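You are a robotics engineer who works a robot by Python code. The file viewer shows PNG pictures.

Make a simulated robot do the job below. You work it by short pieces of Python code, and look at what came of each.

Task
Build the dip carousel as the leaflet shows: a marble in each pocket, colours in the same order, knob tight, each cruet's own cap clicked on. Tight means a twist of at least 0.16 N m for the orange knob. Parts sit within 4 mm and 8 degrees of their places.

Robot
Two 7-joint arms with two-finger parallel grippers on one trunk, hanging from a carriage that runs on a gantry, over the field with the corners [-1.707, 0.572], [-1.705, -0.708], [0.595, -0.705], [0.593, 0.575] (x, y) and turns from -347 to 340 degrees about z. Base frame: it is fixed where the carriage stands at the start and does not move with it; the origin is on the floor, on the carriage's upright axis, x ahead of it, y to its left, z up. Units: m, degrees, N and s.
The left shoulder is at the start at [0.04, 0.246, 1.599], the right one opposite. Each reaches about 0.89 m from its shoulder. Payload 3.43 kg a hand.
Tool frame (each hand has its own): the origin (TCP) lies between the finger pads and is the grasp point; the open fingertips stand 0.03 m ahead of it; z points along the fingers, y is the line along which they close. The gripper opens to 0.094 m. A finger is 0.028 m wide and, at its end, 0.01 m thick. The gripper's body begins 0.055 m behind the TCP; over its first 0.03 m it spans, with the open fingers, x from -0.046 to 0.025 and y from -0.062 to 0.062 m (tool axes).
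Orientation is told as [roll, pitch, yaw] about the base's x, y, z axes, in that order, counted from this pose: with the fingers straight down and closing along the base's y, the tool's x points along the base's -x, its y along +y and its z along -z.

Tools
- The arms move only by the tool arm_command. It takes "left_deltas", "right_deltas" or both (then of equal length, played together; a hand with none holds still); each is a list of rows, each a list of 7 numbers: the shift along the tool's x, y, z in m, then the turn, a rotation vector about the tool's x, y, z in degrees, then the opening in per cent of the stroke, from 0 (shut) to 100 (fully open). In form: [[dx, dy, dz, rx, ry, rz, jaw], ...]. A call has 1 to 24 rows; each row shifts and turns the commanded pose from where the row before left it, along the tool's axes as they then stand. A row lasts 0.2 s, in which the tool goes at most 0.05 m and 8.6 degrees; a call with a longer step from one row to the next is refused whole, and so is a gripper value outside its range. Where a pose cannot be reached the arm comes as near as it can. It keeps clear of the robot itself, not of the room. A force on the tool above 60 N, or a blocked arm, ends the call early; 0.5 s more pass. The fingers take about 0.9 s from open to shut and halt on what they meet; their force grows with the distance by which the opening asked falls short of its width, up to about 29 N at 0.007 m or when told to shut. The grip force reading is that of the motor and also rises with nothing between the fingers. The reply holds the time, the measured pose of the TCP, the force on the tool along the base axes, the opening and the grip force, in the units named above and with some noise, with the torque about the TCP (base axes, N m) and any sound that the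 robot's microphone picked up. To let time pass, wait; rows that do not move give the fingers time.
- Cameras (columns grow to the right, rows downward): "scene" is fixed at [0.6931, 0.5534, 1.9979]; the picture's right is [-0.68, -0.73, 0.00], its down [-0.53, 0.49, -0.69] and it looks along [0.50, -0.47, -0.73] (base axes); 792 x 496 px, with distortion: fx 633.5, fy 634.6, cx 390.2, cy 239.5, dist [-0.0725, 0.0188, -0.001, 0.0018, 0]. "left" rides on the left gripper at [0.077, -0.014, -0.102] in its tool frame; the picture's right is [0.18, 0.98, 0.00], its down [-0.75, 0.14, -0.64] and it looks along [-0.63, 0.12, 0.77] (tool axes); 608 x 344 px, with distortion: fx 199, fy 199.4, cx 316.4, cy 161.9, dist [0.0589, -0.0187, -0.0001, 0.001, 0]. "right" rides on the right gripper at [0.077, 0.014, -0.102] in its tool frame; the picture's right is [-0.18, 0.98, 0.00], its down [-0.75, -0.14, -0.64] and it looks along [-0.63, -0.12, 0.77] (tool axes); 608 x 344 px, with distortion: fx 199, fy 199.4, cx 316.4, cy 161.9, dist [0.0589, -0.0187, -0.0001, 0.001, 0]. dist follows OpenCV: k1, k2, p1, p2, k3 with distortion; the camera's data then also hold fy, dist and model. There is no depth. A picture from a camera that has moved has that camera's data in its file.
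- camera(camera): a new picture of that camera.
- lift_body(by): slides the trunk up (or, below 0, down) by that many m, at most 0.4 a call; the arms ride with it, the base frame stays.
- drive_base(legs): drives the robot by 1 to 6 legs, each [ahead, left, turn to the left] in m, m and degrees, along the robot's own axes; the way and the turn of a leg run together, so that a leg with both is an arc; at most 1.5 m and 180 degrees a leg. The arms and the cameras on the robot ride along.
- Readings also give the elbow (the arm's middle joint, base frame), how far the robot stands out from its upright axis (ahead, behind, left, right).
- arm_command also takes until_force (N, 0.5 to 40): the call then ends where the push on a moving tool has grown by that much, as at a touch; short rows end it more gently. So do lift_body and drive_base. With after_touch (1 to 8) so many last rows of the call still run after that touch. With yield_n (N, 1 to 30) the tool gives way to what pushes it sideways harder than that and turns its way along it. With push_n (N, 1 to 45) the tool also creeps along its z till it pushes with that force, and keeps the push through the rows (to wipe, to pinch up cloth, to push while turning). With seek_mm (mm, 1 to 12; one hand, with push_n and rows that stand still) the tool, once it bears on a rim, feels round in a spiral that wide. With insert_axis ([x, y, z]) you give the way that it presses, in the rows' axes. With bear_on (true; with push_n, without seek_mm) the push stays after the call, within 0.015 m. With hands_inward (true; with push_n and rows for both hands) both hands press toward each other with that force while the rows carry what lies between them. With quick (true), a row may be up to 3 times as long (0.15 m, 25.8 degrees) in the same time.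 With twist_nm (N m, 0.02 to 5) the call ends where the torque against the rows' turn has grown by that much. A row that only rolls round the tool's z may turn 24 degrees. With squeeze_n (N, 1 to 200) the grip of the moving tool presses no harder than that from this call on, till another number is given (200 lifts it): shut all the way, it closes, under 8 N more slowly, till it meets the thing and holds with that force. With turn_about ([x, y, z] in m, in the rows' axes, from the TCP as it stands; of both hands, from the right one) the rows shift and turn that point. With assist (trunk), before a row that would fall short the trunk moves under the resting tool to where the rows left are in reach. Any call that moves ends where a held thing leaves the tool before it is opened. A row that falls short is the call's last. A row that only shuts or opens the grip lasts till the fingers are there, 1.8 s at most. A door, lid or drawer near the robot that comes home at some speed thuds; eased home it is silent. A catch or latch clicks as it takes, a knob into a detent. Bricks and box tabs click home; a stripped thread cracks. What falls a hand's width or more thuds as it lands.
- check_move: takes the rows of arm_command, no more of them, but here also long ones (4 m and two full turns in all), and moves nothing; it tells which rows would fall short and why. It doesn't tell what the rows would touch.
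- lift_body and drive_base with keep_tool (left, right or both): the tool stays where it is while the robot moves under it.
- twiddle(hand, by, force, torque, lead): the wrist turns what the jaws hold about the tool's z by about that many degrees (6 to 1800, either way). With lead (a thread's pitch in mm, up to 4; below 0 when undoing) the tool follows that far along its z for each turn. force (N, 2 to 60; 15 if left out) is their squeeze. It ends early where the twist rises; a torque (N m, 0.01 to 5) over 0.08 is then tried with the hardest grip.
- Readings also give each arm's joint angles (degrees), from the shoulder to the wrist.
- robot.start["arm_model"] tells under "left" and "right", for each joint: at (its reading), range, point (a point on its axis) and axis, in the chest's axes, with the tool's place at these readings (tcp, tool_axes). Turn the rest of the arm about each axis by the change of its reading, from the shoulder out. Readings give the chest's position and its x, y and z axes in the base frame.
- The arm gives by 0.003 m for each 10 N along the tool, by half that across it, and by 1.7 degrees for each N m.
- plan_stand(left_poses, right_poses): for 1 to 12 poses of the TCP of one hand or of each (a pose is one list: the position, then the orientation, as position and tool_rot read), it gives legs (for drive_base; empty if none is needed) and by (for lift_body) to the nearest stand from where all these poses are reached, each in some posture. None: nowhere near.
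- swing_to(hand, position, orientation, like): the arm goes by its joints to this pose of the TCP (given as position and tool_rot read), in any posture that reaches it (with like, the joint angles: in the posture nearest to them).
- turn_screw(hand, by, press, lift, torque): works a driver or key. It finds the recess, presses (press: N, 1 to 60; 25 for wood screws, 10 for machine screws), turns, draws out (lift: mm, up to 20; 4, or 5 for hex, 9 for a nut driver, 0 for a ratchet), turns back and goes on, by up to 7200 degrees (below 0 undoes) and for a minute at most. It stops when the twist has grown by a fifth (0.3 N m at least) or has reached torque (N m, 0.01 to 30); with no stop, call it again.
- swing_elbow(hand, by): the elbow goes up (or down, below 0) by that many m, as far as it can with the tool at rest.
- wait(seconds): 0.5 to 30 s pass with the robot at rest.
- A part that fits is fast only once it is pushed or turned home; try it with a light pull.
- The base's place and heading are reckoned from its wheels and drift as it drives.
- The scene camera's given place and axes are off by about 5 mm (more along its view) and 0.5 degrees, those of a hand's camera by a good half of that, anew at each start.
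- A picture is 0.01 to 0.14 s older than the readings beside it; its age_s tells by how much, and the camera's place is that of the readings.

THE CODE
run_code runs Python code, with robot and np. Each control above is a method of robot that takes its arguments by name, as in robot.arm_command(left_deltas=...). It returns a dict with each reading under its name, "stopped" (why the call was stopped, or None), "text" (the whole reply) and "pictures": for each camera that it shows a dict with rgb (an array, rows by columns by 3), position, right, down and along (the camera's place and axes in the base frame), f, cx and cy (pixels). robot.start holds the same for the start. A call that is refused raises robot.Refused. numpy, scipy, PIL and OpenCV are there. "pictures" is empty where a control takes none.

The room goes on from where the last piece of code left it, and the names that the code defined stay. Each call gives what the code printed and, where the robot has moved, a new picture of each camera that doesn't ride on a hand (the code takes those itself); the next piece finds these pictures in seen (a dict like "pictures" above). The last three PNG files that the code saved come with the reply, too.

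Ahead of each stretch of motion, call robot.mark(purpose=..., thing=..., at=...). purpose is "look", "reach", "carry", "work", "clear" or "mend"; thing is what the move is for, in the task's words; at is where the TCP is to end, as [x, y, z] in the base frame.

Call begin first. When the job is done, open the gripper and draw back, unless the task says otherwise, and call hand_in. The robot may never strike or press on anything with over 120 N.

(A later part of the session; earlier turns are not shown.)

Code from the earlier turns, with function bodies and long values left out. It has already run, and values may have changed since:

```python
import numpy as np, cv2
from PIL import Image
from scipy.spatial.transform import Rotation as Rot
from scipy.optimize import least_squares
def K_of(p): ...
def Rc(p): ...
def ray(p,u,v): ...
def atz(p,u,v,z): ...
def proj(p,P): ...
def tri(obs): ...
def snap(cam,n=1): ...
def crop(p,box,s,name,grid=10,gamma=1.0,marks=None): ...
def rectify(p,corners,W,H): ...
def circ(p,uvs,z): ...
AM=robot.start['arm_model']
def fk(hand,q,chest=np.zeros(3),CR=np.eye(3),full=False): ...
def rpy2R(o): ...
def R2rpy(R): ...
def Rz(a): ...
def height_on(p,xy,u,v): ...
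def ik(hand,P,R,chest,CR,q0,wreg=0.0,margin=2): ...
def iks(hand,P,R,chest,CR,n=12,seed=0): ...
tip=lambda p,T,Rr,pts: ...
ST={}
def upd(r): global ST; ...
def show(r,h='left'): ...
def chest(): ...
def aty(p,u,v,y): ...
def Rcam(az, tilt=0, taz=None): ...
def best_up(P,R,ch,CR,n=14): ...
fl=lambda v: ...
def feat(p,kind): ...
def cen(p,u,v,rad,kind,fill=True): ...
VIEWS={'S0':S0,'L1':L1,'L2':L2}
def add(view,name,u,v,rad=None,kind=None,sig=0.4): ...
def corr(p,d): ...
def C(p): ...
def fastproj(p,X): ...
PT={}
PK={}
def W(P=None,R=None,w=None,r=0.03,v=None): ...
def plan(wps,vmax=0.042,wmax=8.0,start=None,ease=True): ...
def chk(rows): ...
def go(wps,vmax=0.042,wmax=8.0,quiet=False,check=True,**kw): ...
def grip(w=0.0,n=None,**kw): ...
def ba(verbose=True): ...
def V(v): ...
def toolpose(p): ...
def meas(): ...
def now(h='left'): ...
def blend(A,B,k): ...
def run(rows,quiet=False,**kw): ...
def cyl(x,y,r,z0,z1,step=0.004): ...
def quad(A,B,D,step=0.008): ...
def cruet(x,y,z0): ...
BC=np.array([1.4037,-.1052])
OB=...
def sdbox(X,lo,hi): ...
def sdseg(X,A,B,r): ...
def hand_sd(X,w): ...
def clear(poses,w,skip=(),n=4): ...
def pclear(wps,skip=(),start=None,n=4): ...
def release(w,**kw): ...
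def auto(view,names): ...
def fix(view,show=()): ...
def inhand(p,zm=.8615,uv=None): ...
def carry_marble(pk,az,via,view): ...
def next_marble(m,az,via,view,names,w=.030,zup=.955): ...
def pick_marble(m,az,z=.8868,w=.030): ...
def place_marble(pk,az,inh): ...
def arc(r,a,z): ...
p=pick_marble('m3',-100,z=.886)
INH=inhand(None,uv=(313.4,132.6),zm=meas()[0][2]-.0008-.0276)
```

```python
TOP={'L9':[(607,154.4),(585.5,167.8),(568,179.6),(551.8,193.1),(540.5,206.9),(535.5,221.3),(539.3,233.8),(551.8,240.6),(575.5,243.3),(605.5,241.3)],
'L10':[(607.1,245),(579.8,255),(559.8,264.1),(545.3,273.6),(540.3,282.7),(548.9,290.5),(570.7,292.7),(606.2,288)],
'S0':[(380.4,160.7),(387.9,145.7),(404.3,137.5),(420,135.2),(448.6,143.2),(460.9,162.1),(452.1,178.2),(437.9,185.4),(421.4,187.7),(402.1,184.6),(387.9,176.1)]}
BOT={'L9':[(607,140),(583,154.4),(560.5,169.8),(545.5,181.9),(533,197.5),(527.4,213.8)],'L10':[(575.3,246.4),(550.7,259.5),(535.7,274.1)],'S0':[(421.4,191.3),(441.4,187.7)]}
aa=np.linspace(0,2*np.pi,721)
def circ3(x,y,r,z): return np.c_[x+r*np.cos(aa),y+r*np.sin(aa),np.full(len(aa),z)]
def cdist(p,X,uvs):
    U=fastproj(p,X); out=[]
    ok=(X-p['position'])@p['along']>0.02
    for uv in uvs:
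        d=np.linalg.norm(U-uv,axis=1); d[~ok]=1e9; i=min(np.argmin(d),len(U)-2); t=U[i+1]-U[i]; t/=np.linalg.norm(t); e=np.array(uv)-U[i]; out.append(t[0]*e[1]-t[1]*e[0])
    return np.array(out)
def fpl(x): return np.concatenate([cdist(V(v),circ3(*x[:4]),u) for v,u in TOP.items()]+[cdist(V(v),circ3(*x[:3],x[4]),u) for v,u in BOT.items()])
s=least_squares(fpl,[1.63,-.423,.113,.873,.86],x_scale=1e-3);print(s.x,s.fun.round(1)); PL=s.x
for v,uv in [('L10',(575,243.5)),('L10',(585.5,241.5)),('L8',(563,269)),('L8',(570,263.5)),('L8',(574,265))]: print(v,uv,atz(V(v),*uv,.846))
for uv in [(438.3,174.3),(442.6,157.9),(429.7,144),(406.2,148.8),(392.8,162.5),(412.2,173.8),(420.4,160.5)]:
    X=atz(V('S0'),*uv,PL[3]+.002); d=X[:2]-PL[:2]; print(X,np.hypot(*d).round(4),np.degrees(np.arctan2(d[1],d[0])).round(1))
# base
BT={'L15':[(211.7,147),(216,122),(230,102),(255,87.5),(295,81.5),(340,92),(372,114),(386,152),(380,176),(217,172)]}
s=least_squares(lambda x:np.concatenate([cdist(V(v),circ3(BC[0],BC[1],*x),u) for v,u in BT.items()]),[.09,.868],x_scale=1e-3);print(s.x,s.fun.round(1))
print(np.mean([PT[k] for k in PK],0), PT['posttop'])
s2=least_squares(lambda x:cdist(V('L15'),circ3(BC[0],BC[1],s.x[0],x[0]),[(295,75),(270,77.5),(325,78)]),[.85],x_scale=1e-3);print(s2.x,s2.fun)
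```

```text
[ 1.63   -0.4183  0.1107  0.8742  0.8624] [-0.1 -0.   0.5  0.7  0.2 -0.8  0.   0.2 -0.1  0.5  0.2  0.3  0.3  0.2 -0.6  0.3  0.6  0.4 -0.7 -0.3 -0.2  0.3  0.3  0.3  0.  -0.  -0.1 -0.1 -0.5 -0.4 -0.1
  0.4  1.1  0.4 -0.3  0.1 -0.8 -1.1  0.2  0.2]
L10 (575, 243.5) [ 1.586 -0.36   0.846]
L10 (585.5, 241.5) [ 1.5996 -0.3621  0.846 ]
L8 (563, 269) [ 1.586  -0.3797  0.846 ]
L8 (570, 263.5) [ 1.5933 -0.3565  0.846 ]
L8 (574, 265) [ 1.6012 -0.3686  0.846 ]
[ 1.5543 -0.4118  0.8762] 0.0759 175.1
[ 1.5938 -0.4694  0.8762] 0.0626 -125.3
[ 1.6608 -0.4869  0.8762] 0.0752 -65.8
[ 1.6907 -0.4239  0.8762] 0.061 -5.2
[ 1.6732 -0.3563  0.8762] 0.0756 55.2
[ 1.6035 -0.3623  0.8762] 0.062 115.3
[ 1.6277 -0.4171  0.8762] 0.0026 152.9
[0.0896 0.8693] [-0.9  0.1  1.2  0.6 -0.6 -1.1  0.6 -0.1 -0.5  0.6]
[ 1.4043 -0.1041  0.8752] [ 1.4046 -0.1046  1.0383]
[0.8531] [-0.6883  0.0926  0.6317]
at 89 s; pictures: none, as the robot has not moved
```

```python
BC=np.array([1.4044,-.1043]); ZT=0.847
PC=np.array([1.629,-.418])
OB['post']=cyl(*BC,.0058,.87,1.039); OB['base']=cyl(*BC,.090,ZT,.869,.008)
OB['marbles']=np.vstack([np.vstack([cyl(*PT[k][:2],.013,.869,.876),cyl(*PT[k][:2],.007,.876,.885)]) for k in PK])
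OB['platter']=cyl(*PC,.1105,.862,.874,.005)
OB['cr_red']=cruet(*PT['cr_red'][:2],ZT-.002);OB['cr_yel']=cruet(*PT['cr_yel'][:2],ZT-.002);OB['cr_blue']=cruet(*PT['cr_blue'][:2],ZT-.002)
for k in('purple','white','green'): OB[k]=cyl(*PT[k][:2],.026,ZT,.874)
OB['knob']=cyl(*PT['knob'][:2],.02,ZT,.876);OB['brown']=cyl(*PT['brown'][:2],.0125,ZT,.897);OB['brass']=cyl(*PT['brass'][:2],.012,ZT,.92)
def hand_sd(X,w):
    Y=X.copy();Y[:,1]=np.abs(Y[:,1]);h=w/2
    rad=np.c_[np.hypot(X[:,0],X[:,1]),np.zeros(len(X)),X[:,2]]
    return {'tip':sdbox(Y,[-.014,h,.005],[.014,h+.011,.032]),'finger':sdbox(Y,[-.016,h,-.055],[.016,h+.016,.011]),'carrier':sdbox(Y,[-.022,0,-.075],[.022,h+.016,-.05]),
     'body':sdbox(X,[-.046,-.048,-.12],[.03,.048,-.055]),'flange':sdbox(rad,[-1,-1,-.16],[.037,1,-.12]),
     'cam':np.minimum(sdseg(X,[.083,-.015,-.11],[.083,-.015,-.111],.022),sdseg(X,[.035,0,-.135],[.08,-.014,-.115],.008))}
def fkax(q,ch,CR):
    m=AM['left']; R=np.eye(3); t=np.zeros(3); pts=[];axs=[]
    for i in range(7):
        a=np.array(m['axis'][i]);a=a/np.linalg.norm(a); p=np.array(m['point'][i]); pts.append(ch+CR@(R@p+t));axs.append(CR@R@a)
        Ri=Rot.from_rotvec(a*np.radians(q[i]-m['at'][i])).as_matrix(); t=R@(p-Ri@p)+t; R=R@Ri
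    return np.array(pts),np.array(axs)
def sdcyl(X,c,a,r,h):
    d=X-c; l=d@a; rr=np.linalg.norm(d-l[:,None]*a,axis=1); D=np.c_[rr-r,np.abs(l)-h]; return np.linalg.norm(np.maximum(D,0),axis=1)+np.minimum(D.max(1),0)
def arm_clear(q,skip=(),n=4,chs=None):
    ch,CR=chs or chest(); pts,axs=fkax(q,ch,CR); out=[]
    for k,X in OB.items():
        if k in skip: continue
        for part,d in(('j6',sdcyl(X,pts[5],axs[5],.036,.043)),('j5',sdcyl(X,pts[4],axs[4],.036,.046)),('fore',sdseg(X,pts[3],pts[4],.038))): out.append((round(float(d.min()),4),k,part))
    return sorted(out)[:n]
def Rside(a,phi,side=-1):
    a,phi=np.radians([a,phi]); z=np.array([-np.cos(a)*np.cos(phi),-np.sin(a)*np.cos(phi),-np.sin(phi)]); x=side*np.array([np.sin(a),-np.cos(a),0]); return np.c_[x,np.cross(z,x),z]
def side_pose(a,phi,w,depth,gap,lat=0,side=-1):
    R=Rside(a,phi,side); u=np.array([np.cos(np.radians(a)),np.sin(np.radians(a))]); n=np.array([u[1],-u[0]])
    tip=np.r_[PC+u*(.1105-depth)+n*lat,ZT+gap+.0105*np.cos(np.radians(phi))]
    return tip-R@np.array([0,-side*w/2,.032]),R
print(Rside(135,12))
ch,CR=chest()
for a in(131,133,135,137):
  for (phi,dep,gap) in((16,-.006,.002),(13,.022,.001)):
    P,R=side_pose(a,phi,.088,dep,gap)
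    print(a,phi,dep,P,clear([(P,R)],.088,skip=['platter'],n=3))
    for q5 in(-25,0,25):
        q0=np.array([-30,110,-70,60,q5,-30,-90.]);
        def f(q):
            p,r=fk('left',q,ch,CR); return np.r_[(p-P)*1000,np.degrees(Rot.from_matrix(r@R.T).as_rotvec())*3,(q[4]-q5)*.1]
        rg=np.array(AM['left']['range']); s=least_squares(f,q0,bounds=(rg[:,0]+2,rg[:,1]-2)); print('    ',s.x.round(0),np.abs(s.fun[:6]).max().round(1),fkax(s.x,ch,CR)[0][3].round(2),arm_clear(s.x,n=3))
```

```text
[[-0.7071 -0.147   0.6917]
 [-0.7071  0.147  -0.6917]
 [-0.     -0.9781 -0.2079]]
131 16 -0.006 [ 1.5403 -0.316   0.9102] [(0.0247, 'brown', 'body', 0), (0.0269, 'knob', 'body', 0), (0.0295, 'yelcap', 'body', 0)]
     [  89.   93. -145.   59.   32.   -3. -153.] 0.4 [ 1.18 -0.03  1.17] [(-0.0202, 'post', 'j5'), (-0.009, 'post', 'fore'), (0.0194, 'post', 'j6')]
     [  89.   92. -145.   59.   32.   -3. -153.] 0.2 [ 1.18 -0.03  1.17] [(-0.0205, 'post', 'j5'), (-0.0093, 'post', 'fore'), (0.0193, 'post', 'j6')]
     [  89.   92. -145.   59.   33.   -3. -152.] 0.1 [ 1.18 -0.03  1.17] [(-0.0208, 'post', 'j5'), (-0.0096, 'post', 'fore'), (0.0192, 'post', 'j6')]
131 13 0.022 [ 1.557  -0.3351  0.9083] [(0.0247, 'brown', 'body', 0), (0.027, 'knob', 'body', 0), (0.0302, 'yelcap', 'body', 0)]
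     [ -25.   78.   -8.   52.   22.    7. -170.] 0.2 [ 1.17 -0.02  1.12] [(-0.0094, 'post', 'j5'), (0.0035, 'post', 'fore'), (0.0258, 'marbles', 'j6')]
     [ -25.   78.   -9.   52.   22.    7. -170.] 0.1 [ 1.17 -0.02  1.12] [(-0.0094, 'post', 'j5'), (0.0035, 'post', 'fore'), (0.0257, 'marbles', 'j6')]
     [ -23.   80.  -15.   51.   25.    6. -166.] 0.0 [ 1.17 -0.03  1.12] [(-0.0118, 'post', 'j5'), (0.0018, 'post', 'fore'), (0.0237, 'marbles', 'j6')]
133 16 -0.006 [ 1.5368 -0.3192  0.9102] [(0.0174, 'brown', 'body', 0), (0.0297, 'yelcap', 'body', 0), (0.0339, 'knob', 'body', 0)]
     [  93.   94. -145.   62.   29.   -5. -156.] 0.4 [ 1.18 -0.02  1.17] [(-0.0124, 'post', 'j5'), (0.0015, 'post', 'fore'), (0.0249, 'post', 'j6')]
     [  93.   94. -145.   62.   29.   -5. -156.] 0.2 [ 1.18 -0.02  1.17] [(-0.0126, 'post', 'j5'), (0.0012, 'post', 'fore'), (0.0248, 'post', 'j6')]
     [  93.   94. -145.   62.   29.   -5. -156.] 0.0 [ 1.18 -0.02  1.17] [(-0.0128, 'post', 'j5'), (0.001, 'post', 'fore'), (0.0246, 'post', 'j6')]
133 13 0.022 [ 1.5541 -0.3377  0.9083] [(0.0174, 'brown', 'body', 0), (0.0306, 'yelcap', 'body', 0), (0.034, 'knob', 'body', 0)]
     [ -28.   78.   -6.   55.   22.    3. -170.] 0.2 [ 1.17 -0.02  1.12] [(-0.0027, 'post', 'j5'), (0.011, 'post', 'fore'), (0.0279, 'marbles', 'j6')]
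     [ -28.   78.   -6.   55.   22.    3. -170.] 0.1 [ 1.17 -0.02  1.12] [(-0.0026, 'post', 'j5'), (0.011, 'post', 'fore'), (0.0277, 'marbles', 'j6')]
     [ -26.   81.  -14.   54.   25.    1. -165.] 0.0 [ 1.17 -0.03  1.13] [(-0.0053, 'post', 'j5'), (0.009, 'post', 'fore'), (0.0261, 'marbles', 'j6')]
135 16 -0.006 [ 1.5334 -0.3224  0.9102] [(0.0099, 'brown', 'body', 0), (0.0298, 'yelcap', 'body', 0), (0.0352, 'cr_blue', 'flange', 0)]
     [  96.   95. -145.   65.   26.   -7. -159.] 0.3 [ 1.18 -0.02  1.17] [(-0.0037, 'post', 'j5'), (0.0115, 'post', 'fore'), (0.0323, 'post', 'j6')]
     [  96.   95. -145.   65.   27.   -7. -159.] 0.2 [ 1.18 -0.02  1.17] [(-0.0039, 'post', 'j5'), (0.0113, 'post', 'fore'), (0.0322, 'post', 'j6')]
     [  96.   95. -145.   65.   27.   -7. -158.] 0.0 [ 1.18 -0.02  1.17] [(-0.0042, 'post', 'j5'), (0.0111, 'post', 'fore'), (0.032, 'post', 'j6')]
135 13 0.022 [ 1.5514 -0.3404  0.9083] [(0.0099, 'brown', 'body', 0), (0.0308, 'yelcap', 'body', 0), (0.0408, 'knob', 'body', 0)]
     [ -30.   79.   -4.   57.   22.   -1. -170.] 0.2 [ 1.17 -0.02  1.12] [(0.0047, 'post', 'j5'), (0.0188, 'post', 'fore'), (0.0298, 'marbles', 'j6')]
     [ -30.   79.   -4.   57.   22.   -1. -170.] 0.1 [ 1.17 -0.02  1.12] [(0.0046, 'post', 'j5'), (0.0188, 'post', 'fore'), (0.0296, 'marbles', 'j6')]
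     [ -27.   82.  -13.   56.   25.   -3. -164.] 0.0 [ 1.17 -0.03  1.13] [(-0.0, 'post', 'j5'), (0.0164, 'post', 'fore'), (0.0288, 'marbles', 'j6')]
137 16 -0.006 [ 1.5302 -0.3258  0.9102] [(0.0024, 'brown', 'body', 0), (0.0272, 'cr_blue', 'flange', 0), (0.0298, 'yelcap', 'body', 0)]
     [  99.   96. -145.   67.   24.  -10. -160.] 0.3 [ 1.18 -0.01  1.17] [(0.005, 'post', 'j5'), (0.0212, 'post', 'fore'), (0.0237, 'cr_blue', 'j6')]
     [  98.   96. -145.   67.   24.  -10. -160.] 0.1 [ 1.18 -0.01  1.17] [(0.0048, 'post', 'j5'), (0.021, 'post', 'fore'), (0.0237, 'cr_blue', 'j6')]
     [  96.   96. -143.   67.   25.  -10. -160.] 0.0 [ 1.18 -0.01  1.17] [(0.0042, 'post', 'j5'), (0.0206, 'post', 'fore'), (0.0236, 'cr_blue', 'j6')]
137 13 0.022 [ 1.5487 -0.3431  0.9083] [(0.0024, 'brown', 'body', 0), (0.0309, 'yelcap', 'body', 0), (0.0415, 'cr_blue', 'flange', 0)]
     [ -32.   79.   -3.   59.   21.   -5. -170.] 0.2 [ 1.17 -0.02  1.13] [(0.0129, 'post', 'j5'), (0.02, 'cr_blue', 'j6'), (0.026, 'cr_blue', 'j5')]
     [ -32.   79.   -3.   59.   21.   -5. -170.] 0.1 [ 1.17 -0.02  1.13] [(0.0128, 'post', 'j5'), (0.0199, 'cr_blue', 'j6'), (0.0259, 'cr_blue', 'j5')]
     [ -28.   83.  -14.   58.   25.   -7. -163.] 0.0 [ 1.18 -0.03  1.14] [(0.007, 'post', 'j5'), (0.022, 'cr_blue', 'j6'), (0.0241, 'post', 'fore')]
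at 89 s; pictures: none, as the robot has not moved
```

```python
def nullspace(P,R,chs=None,n=40,seed=1):
    ch,CR=chs or chest(); S=iks('left',P,R,ch,CR,n=n,seed=seed); out=[]
    for q in S:
        if all(np.abs(q-x).max()>6 for x in out): out.append(q)
    return sorted(out,key=lambda q:q[6])
for a in (133,):
    P,R=side_pose(a,16,.088,-.006,.002)
    for q in nullspace(P,R): print(q.round(0),fkax(q,ch,CR)[0][3].round(2),arm_clear(q,n=3))
```

```text
[ -58.   78.   22.   64.   20.    0. -170.] [1.17 0.01 1.14] [(-0.0054, 'post', 'j5'), (0.0072, 'post', 'fore'), (0.028, 'post', 'j6')]
[  88.   94. -142.   62.   30.   -5. -155.] [ 1.18 -0.02  1.17] [(-0.0135, 'post', 'j5'), (0.0005, 'post', 'fore'), (0.0245, 'post', 'j6')]
[  69.   93. -125.   62.   31.   -6. -153.] [ 1.18 -0.03  1.18] [(-0.014, 'post', 'j5'), (-0.0006, 'post', 'fore'), (0.024, 'post', 'j6')]
[  29.   92.  -88.   61.   33.   -7. -150.] [ 1.18 -0.04  1.18] [(-0.0148, 'post', 'j5'), (-0.0019, 'post', 'fore'), (0.0236, 'post', 'j6')]
[   9.   92.  -70.   61.   34.   -8. -149.] [ 1.18 -0.04  1.19] [(-0.016, 'post', 'j5'), (-0.0025, 'post', 'fore'), (0.0235, 'post', 'j6')]
[  -1.   92.  -60.   61.   34.   -8. -148.] [ 1.18 -0.04  1.19] [(-0.0165, 'post', 'j5'), (-0.0029, 'post', 'fore'), (0.0233, 'marbles', 'j6')]
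[ -20.   93.  -43.   61.   35.   -9. -146.] [ 1.18 -0.05  1.19] [(-0.0168, 'post', 'j5'), (-0.0039, 'post', 'fore'), (0.0228, 'marbles', 'j6')]
[ -44.   96.  -26.   60.   38.  -13. -140.] [ 1.18 -0.06  1.2 ] [(-0.0189, 'post', 'j5'), (-0.0067, 'post', 'fore'), (0.0221, 'marbles', 'j6')]
[ -64.  106.  -25.   58.   44.  -23. -124.] [ 1.18 -0.11  1.21] [(-0.0154, 'post', 'j5'), (-0.011, 'post', 'fore'), (0.0216, 'post', 'j6')]
[ 89.  48. 128.  60.  38. -55. -73.] [ 1.14 -0.24  1.18] [(0.0202, 'post', 'j5'), (0.0275, 'post', 'j6'), (0.0356, 'cr_blue', 'j6')]
[ 79.  39. 121.  63.  21. -64. -43.] [ 1.11 -0.28  1.14] [(0.0225, 'marbles', 'j6'), (0.0268, 'cr_blue', 'j6'), (0.0319, 'cr_blue', 'j5')]
[ 42.  31. 103.  59. -42. -52.  48.] [ 1.07 -0.23  0.99] [(0.0053, 'cr_blue', 'j5'), (0.0067, 'base', 'j5'), (0.016, 'marbles', 'fore')]
[ 18.  35.  79.  58. -46. -27.  86.] [ 1.07 -0.13  0.95] [(0.0099, 'post', 'fore'), (0.0115, 'post', 'j5'), (0.0132, 'marbles', 'j5')]
[  4.  39.  65.  60. -40. -15. 104.] [ 1.08 -0.07  0.96] [(-0.0034, 'post', 'j5'), (0.0028, 'post', 'fore'), (0.0264, 'marbles', 'j5')]
[ -1.  42.  60.  60. -36. -11. 112.] [ 1.09 -0.05  0.96] [(-0.0061, 'post', 'j5'), (0.0023, 'post', 'fore'), (0.0285, 'post', 'j6')]
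[ 168.  133. -130.   62.  -27.   -3.  127.] [ 1.1  -0.01  0.99] [(-0.0084, 'post', 'j5'), (0.0044, 'post', 'fore'), (0.0258, 'marbles', 'j6')]
[-16.  49.  47.  63. -24.  -2. 133.] [ 1.11 -0.    1.  ] [(-0.0086, 'post', 'j5'), (0.0057, 'post', 'fore'), (0.0234, 'marbles', 'j6')]
[ 162.  129. -135.   63.  -21.   -1.  136.] [1.11 0.   1.  ] [(-0.0082, 'post', 'j5'), (0.0066, 'post', 'fore'), (0.0228, 'marbles', 'j6')]
[-20.  52.  43.  64. -19.   0. 139.] [1.11 0.01 1.01] [(-0.0076, 'post', 'j5'), (0.0075, 'post', 'fore'), (0.0222, 'marbles', 'j6')]
[ 149.  121. -145.   65.   -7.    3.  154.] [1.13 0.02 1.05] [(-0.0059, 'post', 'j5'), (0.0108, 'post', 'fore'), (0.0244, 'marbles', 'j6')]
[-32.  60.  34.  65.  -6.   3. 156.] [1.13 0.03 1.05] [(-0.0058, 'post', 'j5'), (0.0111, 'post', 'fore'), (0.0249, 'cr_blue', 'j6')]
[-37.  64.  31.  65.  -0.   4. 163.] [1.14 0.03 1.07] [(-0.0041, 'post', 'j5'), (0.0117, 'post', 'fore'), (0.0267, 'cr_blue', 'j6')]
[-41.  67.  28.  65.   5.   3. 170.] [1.15 0.03 1.09] [(-0.0025, 'post', 'j5'), (0.0116, 'post', 'fore'), (0.0301, 'cr_blue', 'j6')]
at 89 s; pictures: none, as the robot has not moved
```

```python
def track(poses,q0,chs=None,wreg=0.05):
    ch,CR=chs or chest(); q=np.array(q0,float); out=[]
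    for P,R in poses:
        q,e,a=ik('left',P,R,ch,CR,q,wreg=wreg,margin=1); out.append((q.copy(),e,a))
    return out
for yc,zc,hd in[(-.25,1.2,-81),(-.33,1.2,-81),(-.40,1.2,-81),(-.33,1.15,-81),(-.22,1.17,-100)]:
    chs=(np.array([.595,yc,zc]),Rz(hd)); print('stand',yc,zc,hd)
    P,R=side_pose(132,16,.088,-.006,.002)
    for q in nullspace(P,R,chs,n=24):
        el=fkax(q,*chs)[0][3]
        if el[2]>1.1 and q[2]<30: print('  ',q.round(0),el.round(2),arm_clear(q,n=3,chs=chs))
```

```text
stand -0.25 1.2 -81
   [  56.   96. -145.   54.   58.   -9. -134.] [ 1.17 -0.17  1.19] [(-0.02, 'post', 'j5'), (-0.0083, 'post', 'fore'), (0.0199, 'post', 'j6')]
   [  48.   95. -140.   53.   60.  -11. -132.] [ 1.18 -0.17  1.19] [(-0.0208, 'post', 'j5'), (-0.0101, 'post', 'fore'), (0.0198, 'post', 'j6')]
   [   4.   93. -104.   52.   63.  -17. -127.] [ 1.18 -0.19  1.19] [(-0.0219, 'post', 'j5'), (-0.014, 'post', 'fore'), (0.0198, 'post', 'j6')]
   [  -5.   93.  -96.   52.   63.  -18. -126.] [ 1.18 -0.19  1.19] [(-0.0217, 'post', 'j5'), (-0.0145, 'post', 'fore'), (0.0198, 'post', 'j6')]
   [ -11.   93.  -91.   51.   63.  -19. -126.] [ 1.18 -0.2   1.19] [(-0.0214, 'post', 'j5'), (-0.0149, 'post', 'fore'), (0.0198, 'post', 'j6')]
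   [ -44.   94.  -63.   51.   65.  -23. -122.] [ 1.18 -0.21  1.19] [(-0.0187, 'post', 'j5'), (-0.0164, 'post', 'fore'), (0.0199, 'post', 'j6')]
   [ -64.   96.  -48.   50.   66.  -27. -119.] [ 1.18 -0.22  1.19] [(-0.0169, 'post', 'fore'), (-0.0161, 'post', 'j5'), (0.0201, 'post', 'j6')]
stand -0.33 1.2 -81
   [ 100.  120. -145.   56.   34.   24. -166.] [ 1.12 -0.14  1.15] [(0.0113, 'post', 'j5'), (0.0237, 'post', 'j6'), (0.0305, 'marbles', 'j6')]
   [ -57.   85.  -58.   38.   71.  -23. -116.] [ 1.17 -0.24  1.16] [(-0.0148, 'post', 'j5'), (-0.0137, 'post', 'fore'), (0.0203, 'post', 'j6')]
   [ -34.   86.  -87.   37.   72.  -28. -113.] [ 1.17 -0.25  1.15] [(-0.0138, 'post', 'fore'), (-0.0121, 'post', 'j5'), (0.0206, 'post', 'j6')]
   [ -18.   86. -106.   37.   72.  -31. -111.] [ 1.17 -0.25  1.15] [(-0.0129, 'post', 'fore'), (-0.0109, 'post', 'j5'), (0.0208, 'post', 'j6')]
   [  -3.   86. -124.   37.   72.  -34. -110.] [ 1.17 -0.26  1.15] [(-0.0116, 'post', 'fore'), (-0.0099, 'post', 'j5'), (0.021, 'post', 'j6')]
   [  14.   85. -145.   37.   72.  -38. -107.] [ 1.17 -0.26  1.15] [(-0.009, 'post', 'fore'), (-0.0087, 'post', 'j5'), (0.0212, 'post', 'j6')]
stand -0.4 1.2 -81
   [ 106.  125. -143.   48.   30.   37. -170.] [ 1.1  -0.19  1.13] [(0.0248, 'post', 'j6'), (0.0252, 'post', 'j5'), (0.0268, 'cr_blue', 'j5')]
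   [ -64.   66.   -9.   27.   63.   19. -132.] [ 1.13 -0.24  1.11] [(-0.0001, 'post', 'j5'), (0.0173, 'post', 'fore'), (0.0198, 'post', 'j6')]
   [-43.  72. -93.  10.  69. -37. -94.] [ 1.14 -0.26  1.1 ] [(-0.0004, 'post', 'j5'), (0.0003, 'post', 'fore'), (0.0232, 'post', 'j6')]
   [ -31.   77. -120.   18.   68.  -51.  -89.] [ 1.15 -0.28  1.12] [(0.002, 'post', 'j5'), (0.013, 'post', 'fore'), (0.024, 'post', 'j6')]
   [ -23.   78. -133.   21.   67.  -57.  -87.] [ 1.16 -0.29  1.12] [(0.0037, 'post', 'j5'), (0.0192, 'post', 'fore'), (0.0245, 'post', 'j6')]
   [ -15.   78. -145.   23.   66.  -61.  -85.] [ 1.16 -0.3   1.12] [(0.0061, 'post', 'j5'), (0.0248, 'post', 'fore'), (0.025, 'post', 'j6')]
   [138. 117. -80.   5. -68.  22.  87.] [ 1.14 -0.26  1.11] [(-0.0018, 'post', 'fore'), (0.0002, 'post', 'j5'), (0.0234, 'post', 'j6')]
stand -0.33 1.15 -81
   [  85.  121. -133.   63.   34.   22. -162.] [ 1.12 -0.13  1.14] [(0.0078, 'post', 'j5'), (0.023, 'post', 'j6'), (0.0275, 'post', 'fore')]
   [  68.  110. -145.   56.   56.    7. -140.] [ 1.15 -0.18  1.16] [(-0.0077, 'post', 'j5'), (0.0082, 'post', 'fore'), (0.0202, 'post', 'j6')]
   [  34.   97. -145.   48.   72.  -18. -120.] [ 1.17 -0.24  1.16] [(-0.0182, 'post', 'j5'), (-0.0128, 'post', 'fore'), (0.02, 'post', 'j6')]
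   [  14.   95. -133.   47.   74.  -25. -116.] [ 1.18 -0.26  1.15] [(-0.0147, 'post', 'fore'), (-0.0145, 'post', 'j5'), (0.0203, 'post', 'j6')]
   [  -6.   94. -117.   46.   75.  -29. -114.] [ 1.18 -0.26  1.15] [(-0.0144, 'post', 'fore'), (-0.0125, 'post', 'j5'), (0.0205, 'post', 'j6')]
   [ -30.   94.  -98.   45.   76.  -33. -111.] [ 1.18 -0.27  1.15] [(-0.013, 'post', 'fore'), (-0.0111, 'post', 'j5'), (0.0208, 'post', 'j6')]
   [ -64.   95.  -71.   45.   77.  -40. -108.] [ 1.18 -0.28  1.14] [(-0.0093, 'post', 'j5'), (-0.0085, 'post', 'fore'), (0.0211, 'post', 'j6')]
stand -0.22 1.17 -100
   [  95.  139. -132.   60.   25.   24. -170.] [ 1.11 -0.11  1.13] [(0.0114, 'post', 'j5'), (0.0248, 'post', 'j6'), (0.0305, 'post', 'fore')]
   [  89.  132. -145.   56.   41.   17. -154.] [ 1.13 -0.14  1.15] [(0.0008, 'post', 'j5'), (0.0206, 'post', 'fore'), (0.0216, 'post', 'j6')]
   [ -35.   83. -123.   43.   67.  -62.  -87.] [ 1.17 -0.31  1.13] [(0.0054, 'post', 'j5'), (0.0246, 'post', 'j6'), (0.0247, 'post', 'fore')]
   [ -29.   83. -131.   44.   67.  -64.  -85.] [ 1.17 -0.31  1.12] [(0.008, 'post', 'j5'), (0.0249, 'post', 'j6'), (0.0275, 'post', 'fore')]
at 89 s; pictures: none, as the robot has not moved
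```

```python
def sideview(p,xy,z0,z1,half,s=6000,name=None,gamma=.8):
    # resample the picture on the upright plane through xy that faces the camera
    d=np.array(xy)-p['position'][:2]; d/=np.linalg.norm(d); e=np.array([d[1],-d[0],0])
    us=np.arange(-half,half,1/s); zs=np.arange(z1,z0,-1/s)
    X=np.r_[xy,0]+us[None,:,None]*e+zs[:,None,None]*np.array([0,0,1.])
    uv=fastproj(p,X.reshape(-1,3)).reshape(len(zs),len(us),2).astype(np.float32)
    im=cv2.remap((255*(p['rgb']/255.)**gamma).astype(np.uint8),uv[...,0],uv[...,1],cv2.INTER_CUBIC)
    for z in np.arange(np.ceil(z0*100)/100,z1,.01):
        Y=int((z1-z)*s); cv2.line(im,(0,Y),(12,Y),(255,255,0),1); cv2.putText(im,'%.2f'%z,(14,Y+4),0,.4,(255,255,0),1); cv2.line(im,(int(half*s)-3,Y),(int(half*s)+3,Y),(255,0,255),1)
    for u in np.arange(-np.floor(half*100)/100,half,.01):
        X_=int((u+half)*s); cv2.line(im,(X_,0),(X_,10),(255,255,0),1); cv2.line(im,(X_,im.shape[0]-10),(X_,im.shape[0]),(255,255,0),1)
    return im
ims=[sideview(V(v),PT[n][:2],.83,.975,.03,7000) for v,n in[('L15','cr_yel'),('L7','cr_red'),('L11','cr_blue'),('L5','cr_blue')]]
Image.fromarray(np.hstack(ims)).save('a.png')
ims=[sideview(V(v),PT[n][:2],.83,.935,.03,7000) for v,n in[('L11','brown'),('L5','brass'),('L10','knob'),('L8','bluecap')]]
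Image.fromarray(np.hstack(ims)).save('b.png')
```

```text
at 89 s; pictures: a.png, b.png
```

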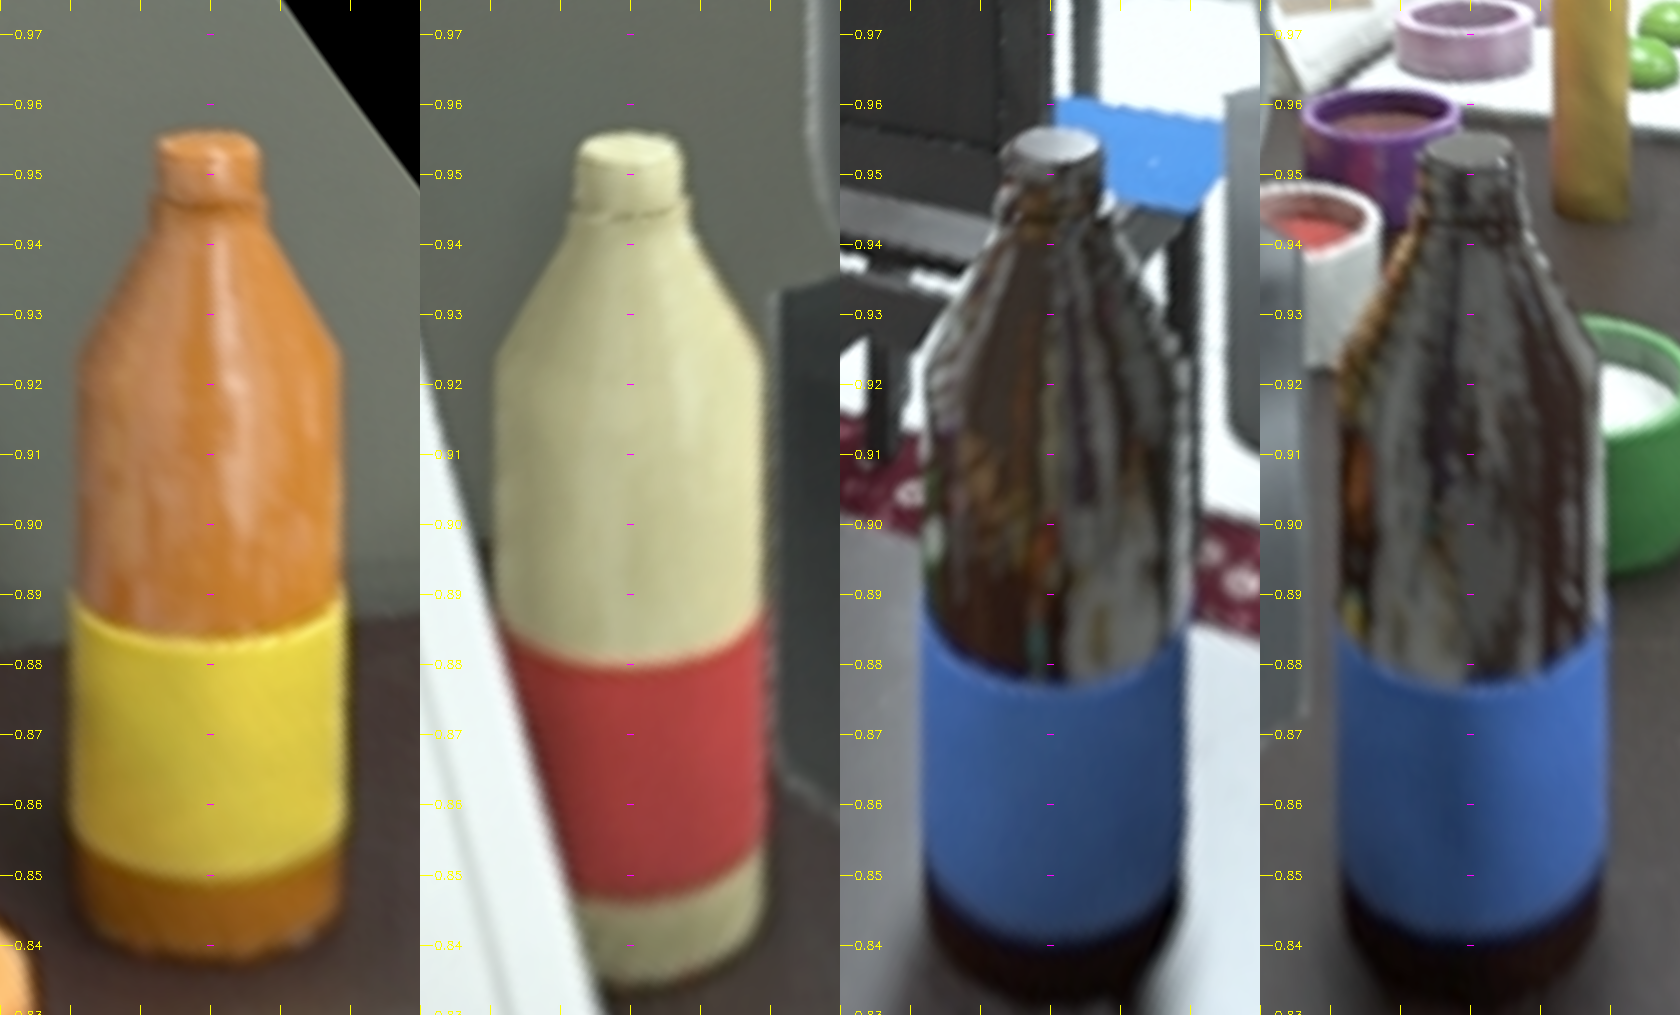

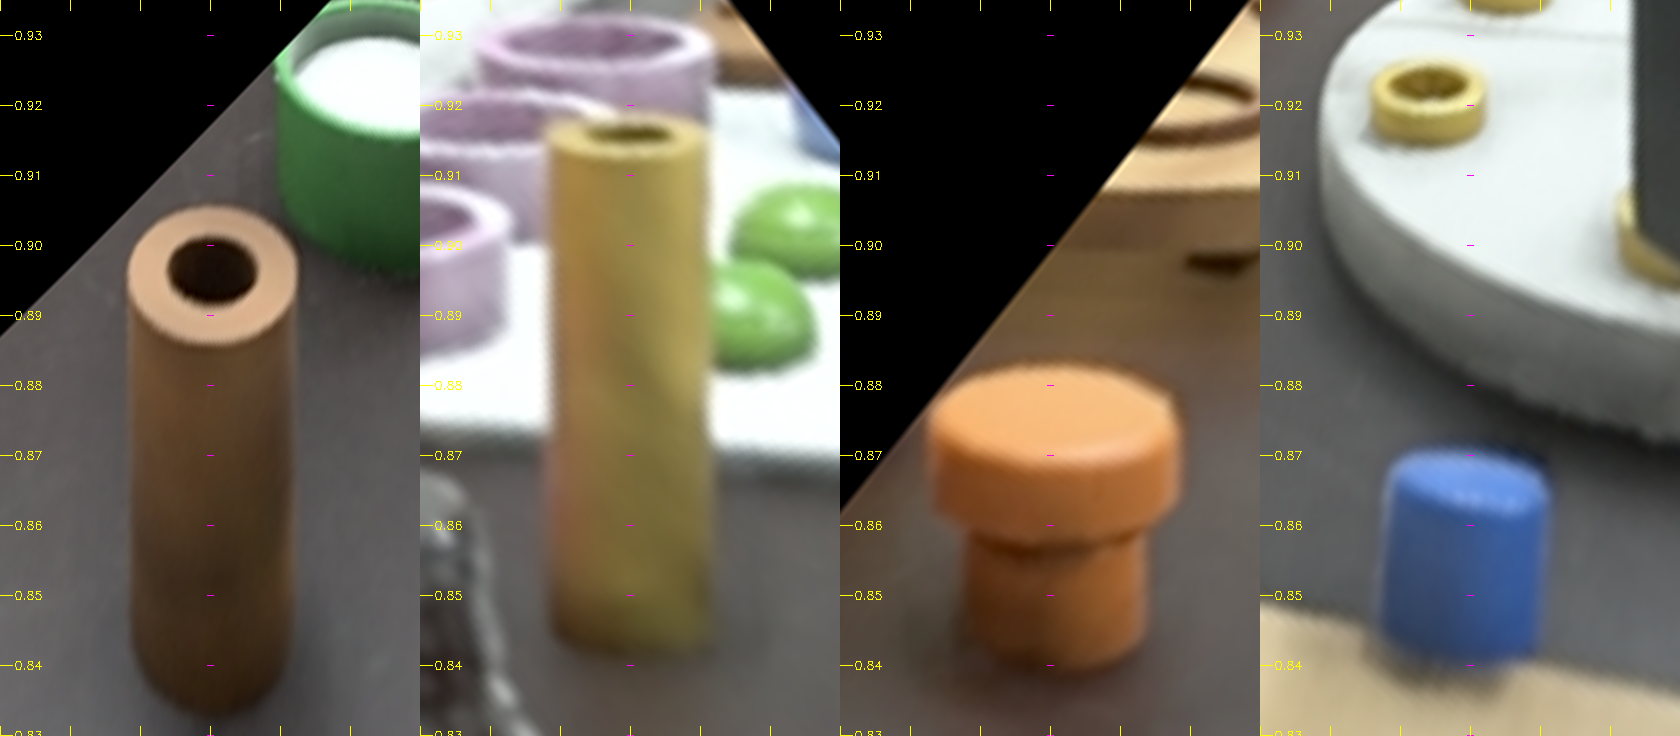

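```python
robot.mark(purpose='clear',thing='marble',at=fl(now()[0]+[0,0,.04]))
release(0.026,quiet=True)
P,Rr=now(); t=PT['cr_blue']
robot.mark(purpose='reach',thing='dark cruet, to clear the lane to the platter',at=[float(t[0]),float(t[1]),0.925])
wps=[W([P[0]-.003,P[1]-.01,1.005],w=.045,r=.03),W([t[0],t[1],1.012],Rcam(-135),.064,r=.012),W([t[0],t[1],.99],v=.02)]
print(pclear(wps,skip=['base','marbles']))
go(wps)
VIEWS['L16']=snap('left',3);p=VIEWS['L16']
names=['cr_blue','brown','yelcap','green','p-151','p-90','knob']
uv=fastproj(C(p),np.array([PT[n] for n in names]));print(dict(zip(names,uv.round(1).tolist())))
crop(p,(0,0,608,344),2.5,'b.png',grid=50,marks=uv)
```

```text
[(0.0173, 'post', 'body', 0), (0.0222, 'cr_blue', 'tip', 12), (0.0765, 'brown', 'tip', 17), (0.0904, 'green', 'tip', 17)]
t 92.8 stop None P [1.3478, -0.252, 0.9894] rot [0.2, 0.1, 45.2] F [-0.4, 0.3, 0.3] T [0.01, 0.0, 0.01] w 0.0638 ff 0.1 q [-24.4, 141.4, -53.3, 91.5, -0.7, 44.1, -116.5] chest [0.5943, -0.0805, 1.2013]
  >> ["left joints allow a turn about the tool's z of: [70.0, -330.0]"]
   est [ 1.3495 -0.2513  0.9894] reading-expected mm [-0.3 -0.5 -2. ]
{'cr_blue': [311.7, 125.4], 'brown': [208.3, 103.5], 'yelcap': [267.7, 132.1], 'green': [229.3, -8.9], 'p-151': [363.4, 155.6], 'p-90': [313.7, 158.6], 'knob': [217.7, 190.5]}
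at 93 s; pictures: scene, b.png
```

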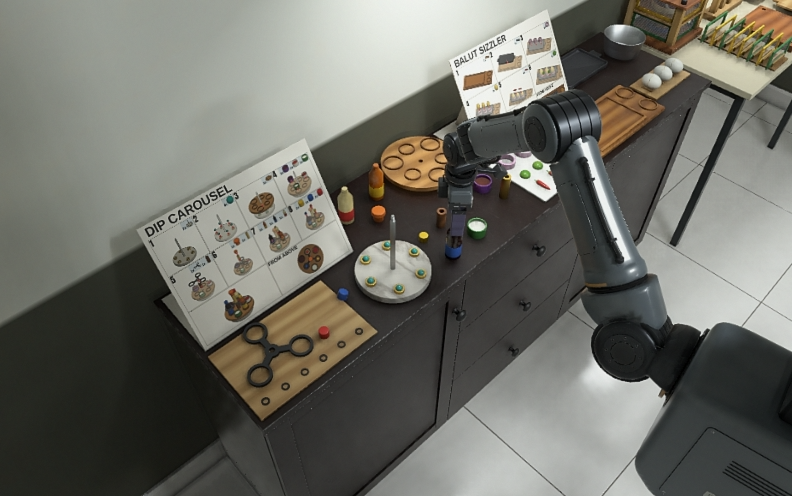

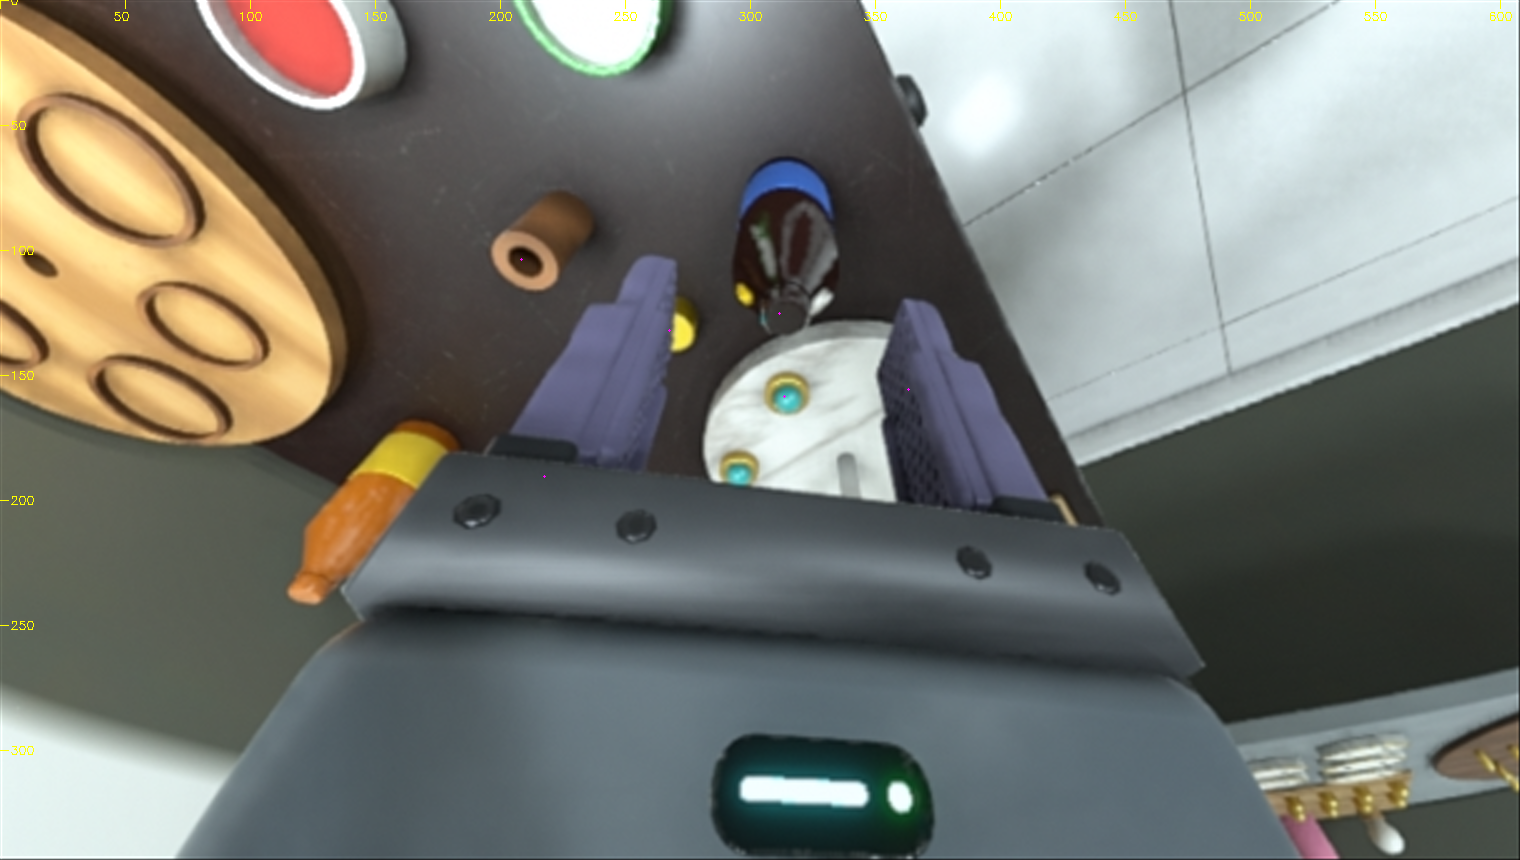

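```python
for n,u,v in [('cr_blue',313.8,125.8),('brown',209.8,103.8),('p-90',314.7,158.3),('p-31',295.5,188.6)]: add('L16',n,u,v,sig=.5)
add('L16','cr_yel',122,237,sig=1);add('L16','plhole',16,106,sig=.6);add('S0','plhole',420.4,160.5);add('L8','plhole',601.3,286.2,sig=.8)
P,Rr=fix('L16',['cr_blue','plhole','cr_yel'])
t=PT['cr_blue'].copy()
go([W([t[0],t[1],.924],Rcam(-135),.064)],vmax=.025)
r=grip(0,15)
assert .034<r['left_gripper_width']<.04
PARK=np.array([1.337,-.468])
robot.mark(purpose='carry',thing='dark cruet, out of the lane',at=[1.337,-0.468,0.924])
P,Rr=now(); z0=meas()[0][2]
wps=[W([P[0],P[1],.98],r=.02,v=.025),W([PARK[0],PARK[1],.98],Rcam(-120),r=.02),W([PARK[0],PARK[1],.936],v=.02)]
print(pclear(wps,skip=['cr_blue']))
go(wps)
p=snap('left',2);crop(p,(0,0,608,344),2.5,'b.png',grid=50)
```

```text
hand [ 1.9289 -0.9618  3.3412] [ 0.1531  0.0271 -0.1781] scene [-0.2931 -2.6412  5.8513] [ 0.397   0.3118 -0.1663] g [ 0.0002 -0.0003] rms 0.5533431401101029
cr_blue [ 1.3493 -0.2508  0.9533] [('L5', (0.0, -0.2)), ('S0', (0.2, -0.3)), ('L2', (-0.1, 1.7)), ('L11', (-0.5, 1.3)), ('L13', (-0.2, -0.5)), ('L16', (-0.2, -0.1))]
plhole [ 1.6295 -0.4176  0.8746] [('L16', (-0.0, -0.1)), ('S0', (-0.3, -0.1)), ('L8', (-0.5, 0.2))]
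cr_yel [ 1.6306 -0.256   0.9529] [('L15', (0.1, -0.1)), ('S0', (0.1, 0.1)), ('L16', (-0.1, 0.2))]
tool [ 1.3491 -0.2511  0.9894] [ 0.32 -0.01 45.35] minus reading mm [ 1.3  0.9 -0. ]
t 94.1 stop None P [1.3483, -0.2528, 0.9265] rot [-0.2, 0.2, 44.6] F [1.0, -0.3, -0.4] T [0.02, -0.03, -0.02] w 0.0638 ff 0.1 q [-30.4, 135.5, -49.2, 90.4, -0.5, 37.4, -116.9] chest [0.5943, -0.0805, 1.2013]
  >> ["left joints allow a turn about the tool's z of: [80.0, -330.0]"]
   est [ 1.3495 -0.2513  0.9243] reading-expected mm [ 0.5 -1.7  1.1]
t 95.6 stop None P [1.3484, -0.2528, 0.9265] rot [-0.2, 0.2, 44.6] F [-0.6, -1.0, -0.2] T [0.01, -0.01, 0.0] w 0.0379 ff 11.6 q [-30.4, 135.5, -49.2, 90.4, -0.5, 37.3, -117.0] chest [0.5943, -0.0805, 1.2013]
  >> ["left joints allow a turn about the tool's z of: [80.0, -330.0]"]
   est [ 1.3496 -0.2517  0.9246] reading-expected mm [ 0.4 -1.2  0.8]
[(0.0436, 'brass', 'finger', 22), (0.063, 'base', 'tip', 0), (0.0652, 'green', 'tip', 0), (0.0712, 'yelcap', 'tip', 0)]
t 98.3 stop None P [1.3363, -0.4695, 0.9392] rot [-0.2, -0.1, 59.6] F [-0.9, 0.9, -1.6] T [0.0, 0.01, 0.03] w 0.0376 ff 13.8 q [-55.5, 140.2, -16.4, 62.6, -10.9, 52.6, -90.1] chest [0.5938, -0.0799, 1.1989]
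  >> ["left joints allow a turn about the tool's z of: [110.0, -300.0]"]
   est [ 1.3372 -0.4684  0.9365] reading-expected mm [ 0.8 -1.2  1.8]
at 98 s; pictures: scene, b.png
```

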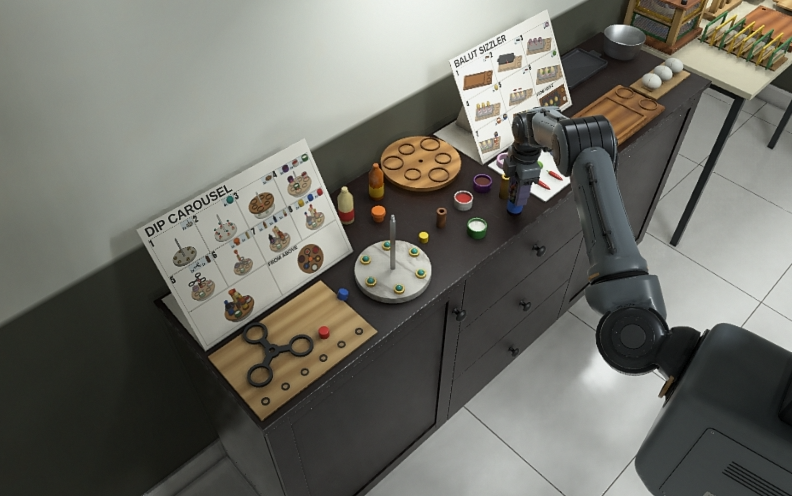

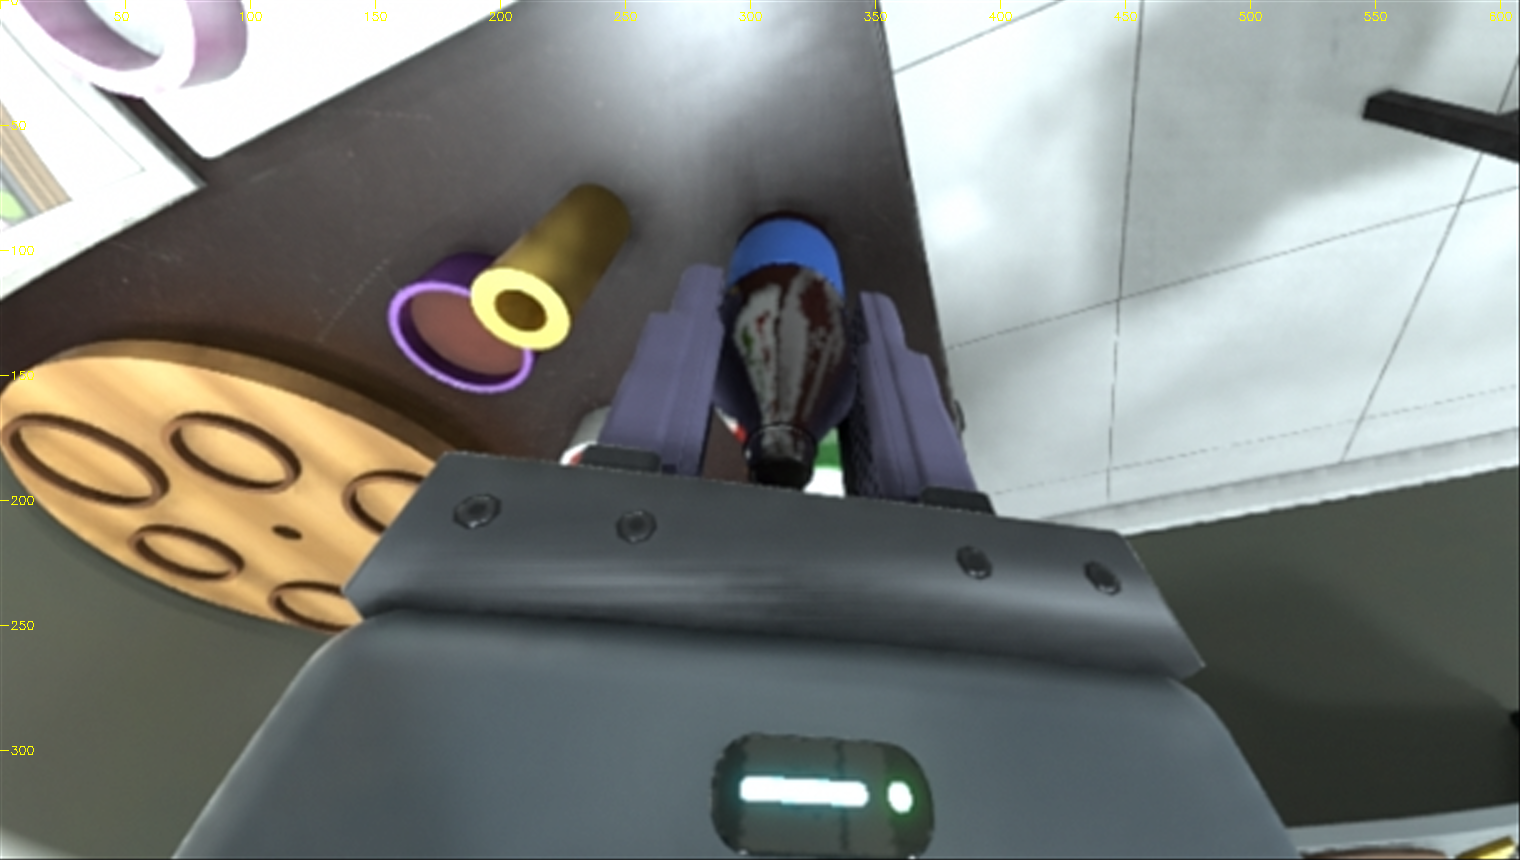

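```python
VIEWS['L17']=p
add('L17','brass',208.3,123.7,sig=.5);add('L17','purple',184.5,134.7,sig=.7);add('L17','plhole',114.7,213,sig=.5);add('L17','plb',94,180.8,sig=.8)
P,Rr=now()
r=go([W([P[0],P[1],.918])],until_force=2.5)
robot.mark(purpose='clear',thing='dark cruet',at=[1.337,-0.468,1.0])
release(.06,quiet=True)
P,Rr=now(); CB=P[:2].copy(); OB['cr_blue']=cruet(*CB,ZT-.002); PT['cr_blue2']=np.r_[CB,.9533]
t=PT['brown']
robot.mark(purpose='reach',thing='brown spacer, to clear the lane to the platter',at=[float(t[0]),float(t[1]),0.905])
wps=[W([P[0],P[1],1.012],w=.06,r=.02),W([t[0],t[1],.985],Rcam(-60),.046,r=.03),W([t[0],t[1],.945],v=.02)]
print(pclear(wps))
go(wps)
VIEWS['L18']=snap('left',3);p=VIEWS['L18']
names=['brown','yelcap','green','p-151','p-90','p-31','knob','white']
uv=fastproj(C(p),np.array([PT[n] for n in names]));print(dict(zip(names,uv.round(1).tolist())))
crop(p,(0,0,608,344),2.5,'b.png',grid=50,marks=uv)
```

```text
t 99.6 stop stopped in row 1 (left hand): the force on the tool changed by as much as was asked; the commanded pose now lies on the row's line, as far along as the tool got P [1.3345, -0.4681, 0.9258] rot [-0.3, -0.1, 59.6] F [-0.4, 0.2, -2.9] T [-0.01, 0.02, 0.01] w 0.0376 ff 14.3 q [-57.0, 139.9, -15.7, 62.4, -10.4, 51.7, -89.7] chest [0.5939, -0.0801, 1.1988]
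  >> ["left joints allow a turn about the tool's z of: [110.0, -300.0]", "stopped in row 1 (left hand): the force on the tool changed by as much as was asked; the commanded pose now lies on the row's line, as far along as the tool got"]
   est [ 1.336  -0.4678  0.9244] reading-expected mm [-1.2  0.6  6.4]
[(0.0108, 'cr_blue', 'tip', 0), (0.0142, 'brass', 'finger', 0), (0.0192, 'brown', 'tip', 25), (0.0501, 'green', 'tip', 25)]
t 103.5 stop None P [1.4375, -0.3026, 0.9465] rot [0.5, -0.1, 120.0] F [0.4, 0.0, 0.7] T [-0.01, -0.02, -0.01] w 0.0455 ff 0.0 q [-43.3, 123.0, -24.0, 57.4, -27.7, 54.0, -60.6] chest [0.5939, -0.08, 1.1989]
  >> ["left joints allow a turn about the tool's z of: [180.0, -270.0]"]
   est [ 1.4393 -0.3024  0.945 ] reading-expected mm [-0.5  0.2  0.1]
{'brown': [312.6, 116.5], 'yelcap': [277.9, 148.6], 'green': [408.8, 118.4], 'p-151': [290.0, 224.2], 'p-90': [269.2, 196.6], 'p-31': [213.3, 189.6], 'knob': [123.3, 96.3], 'white': [397.0, -19.9]}
at 103 s; pictures: scene, b.png
```

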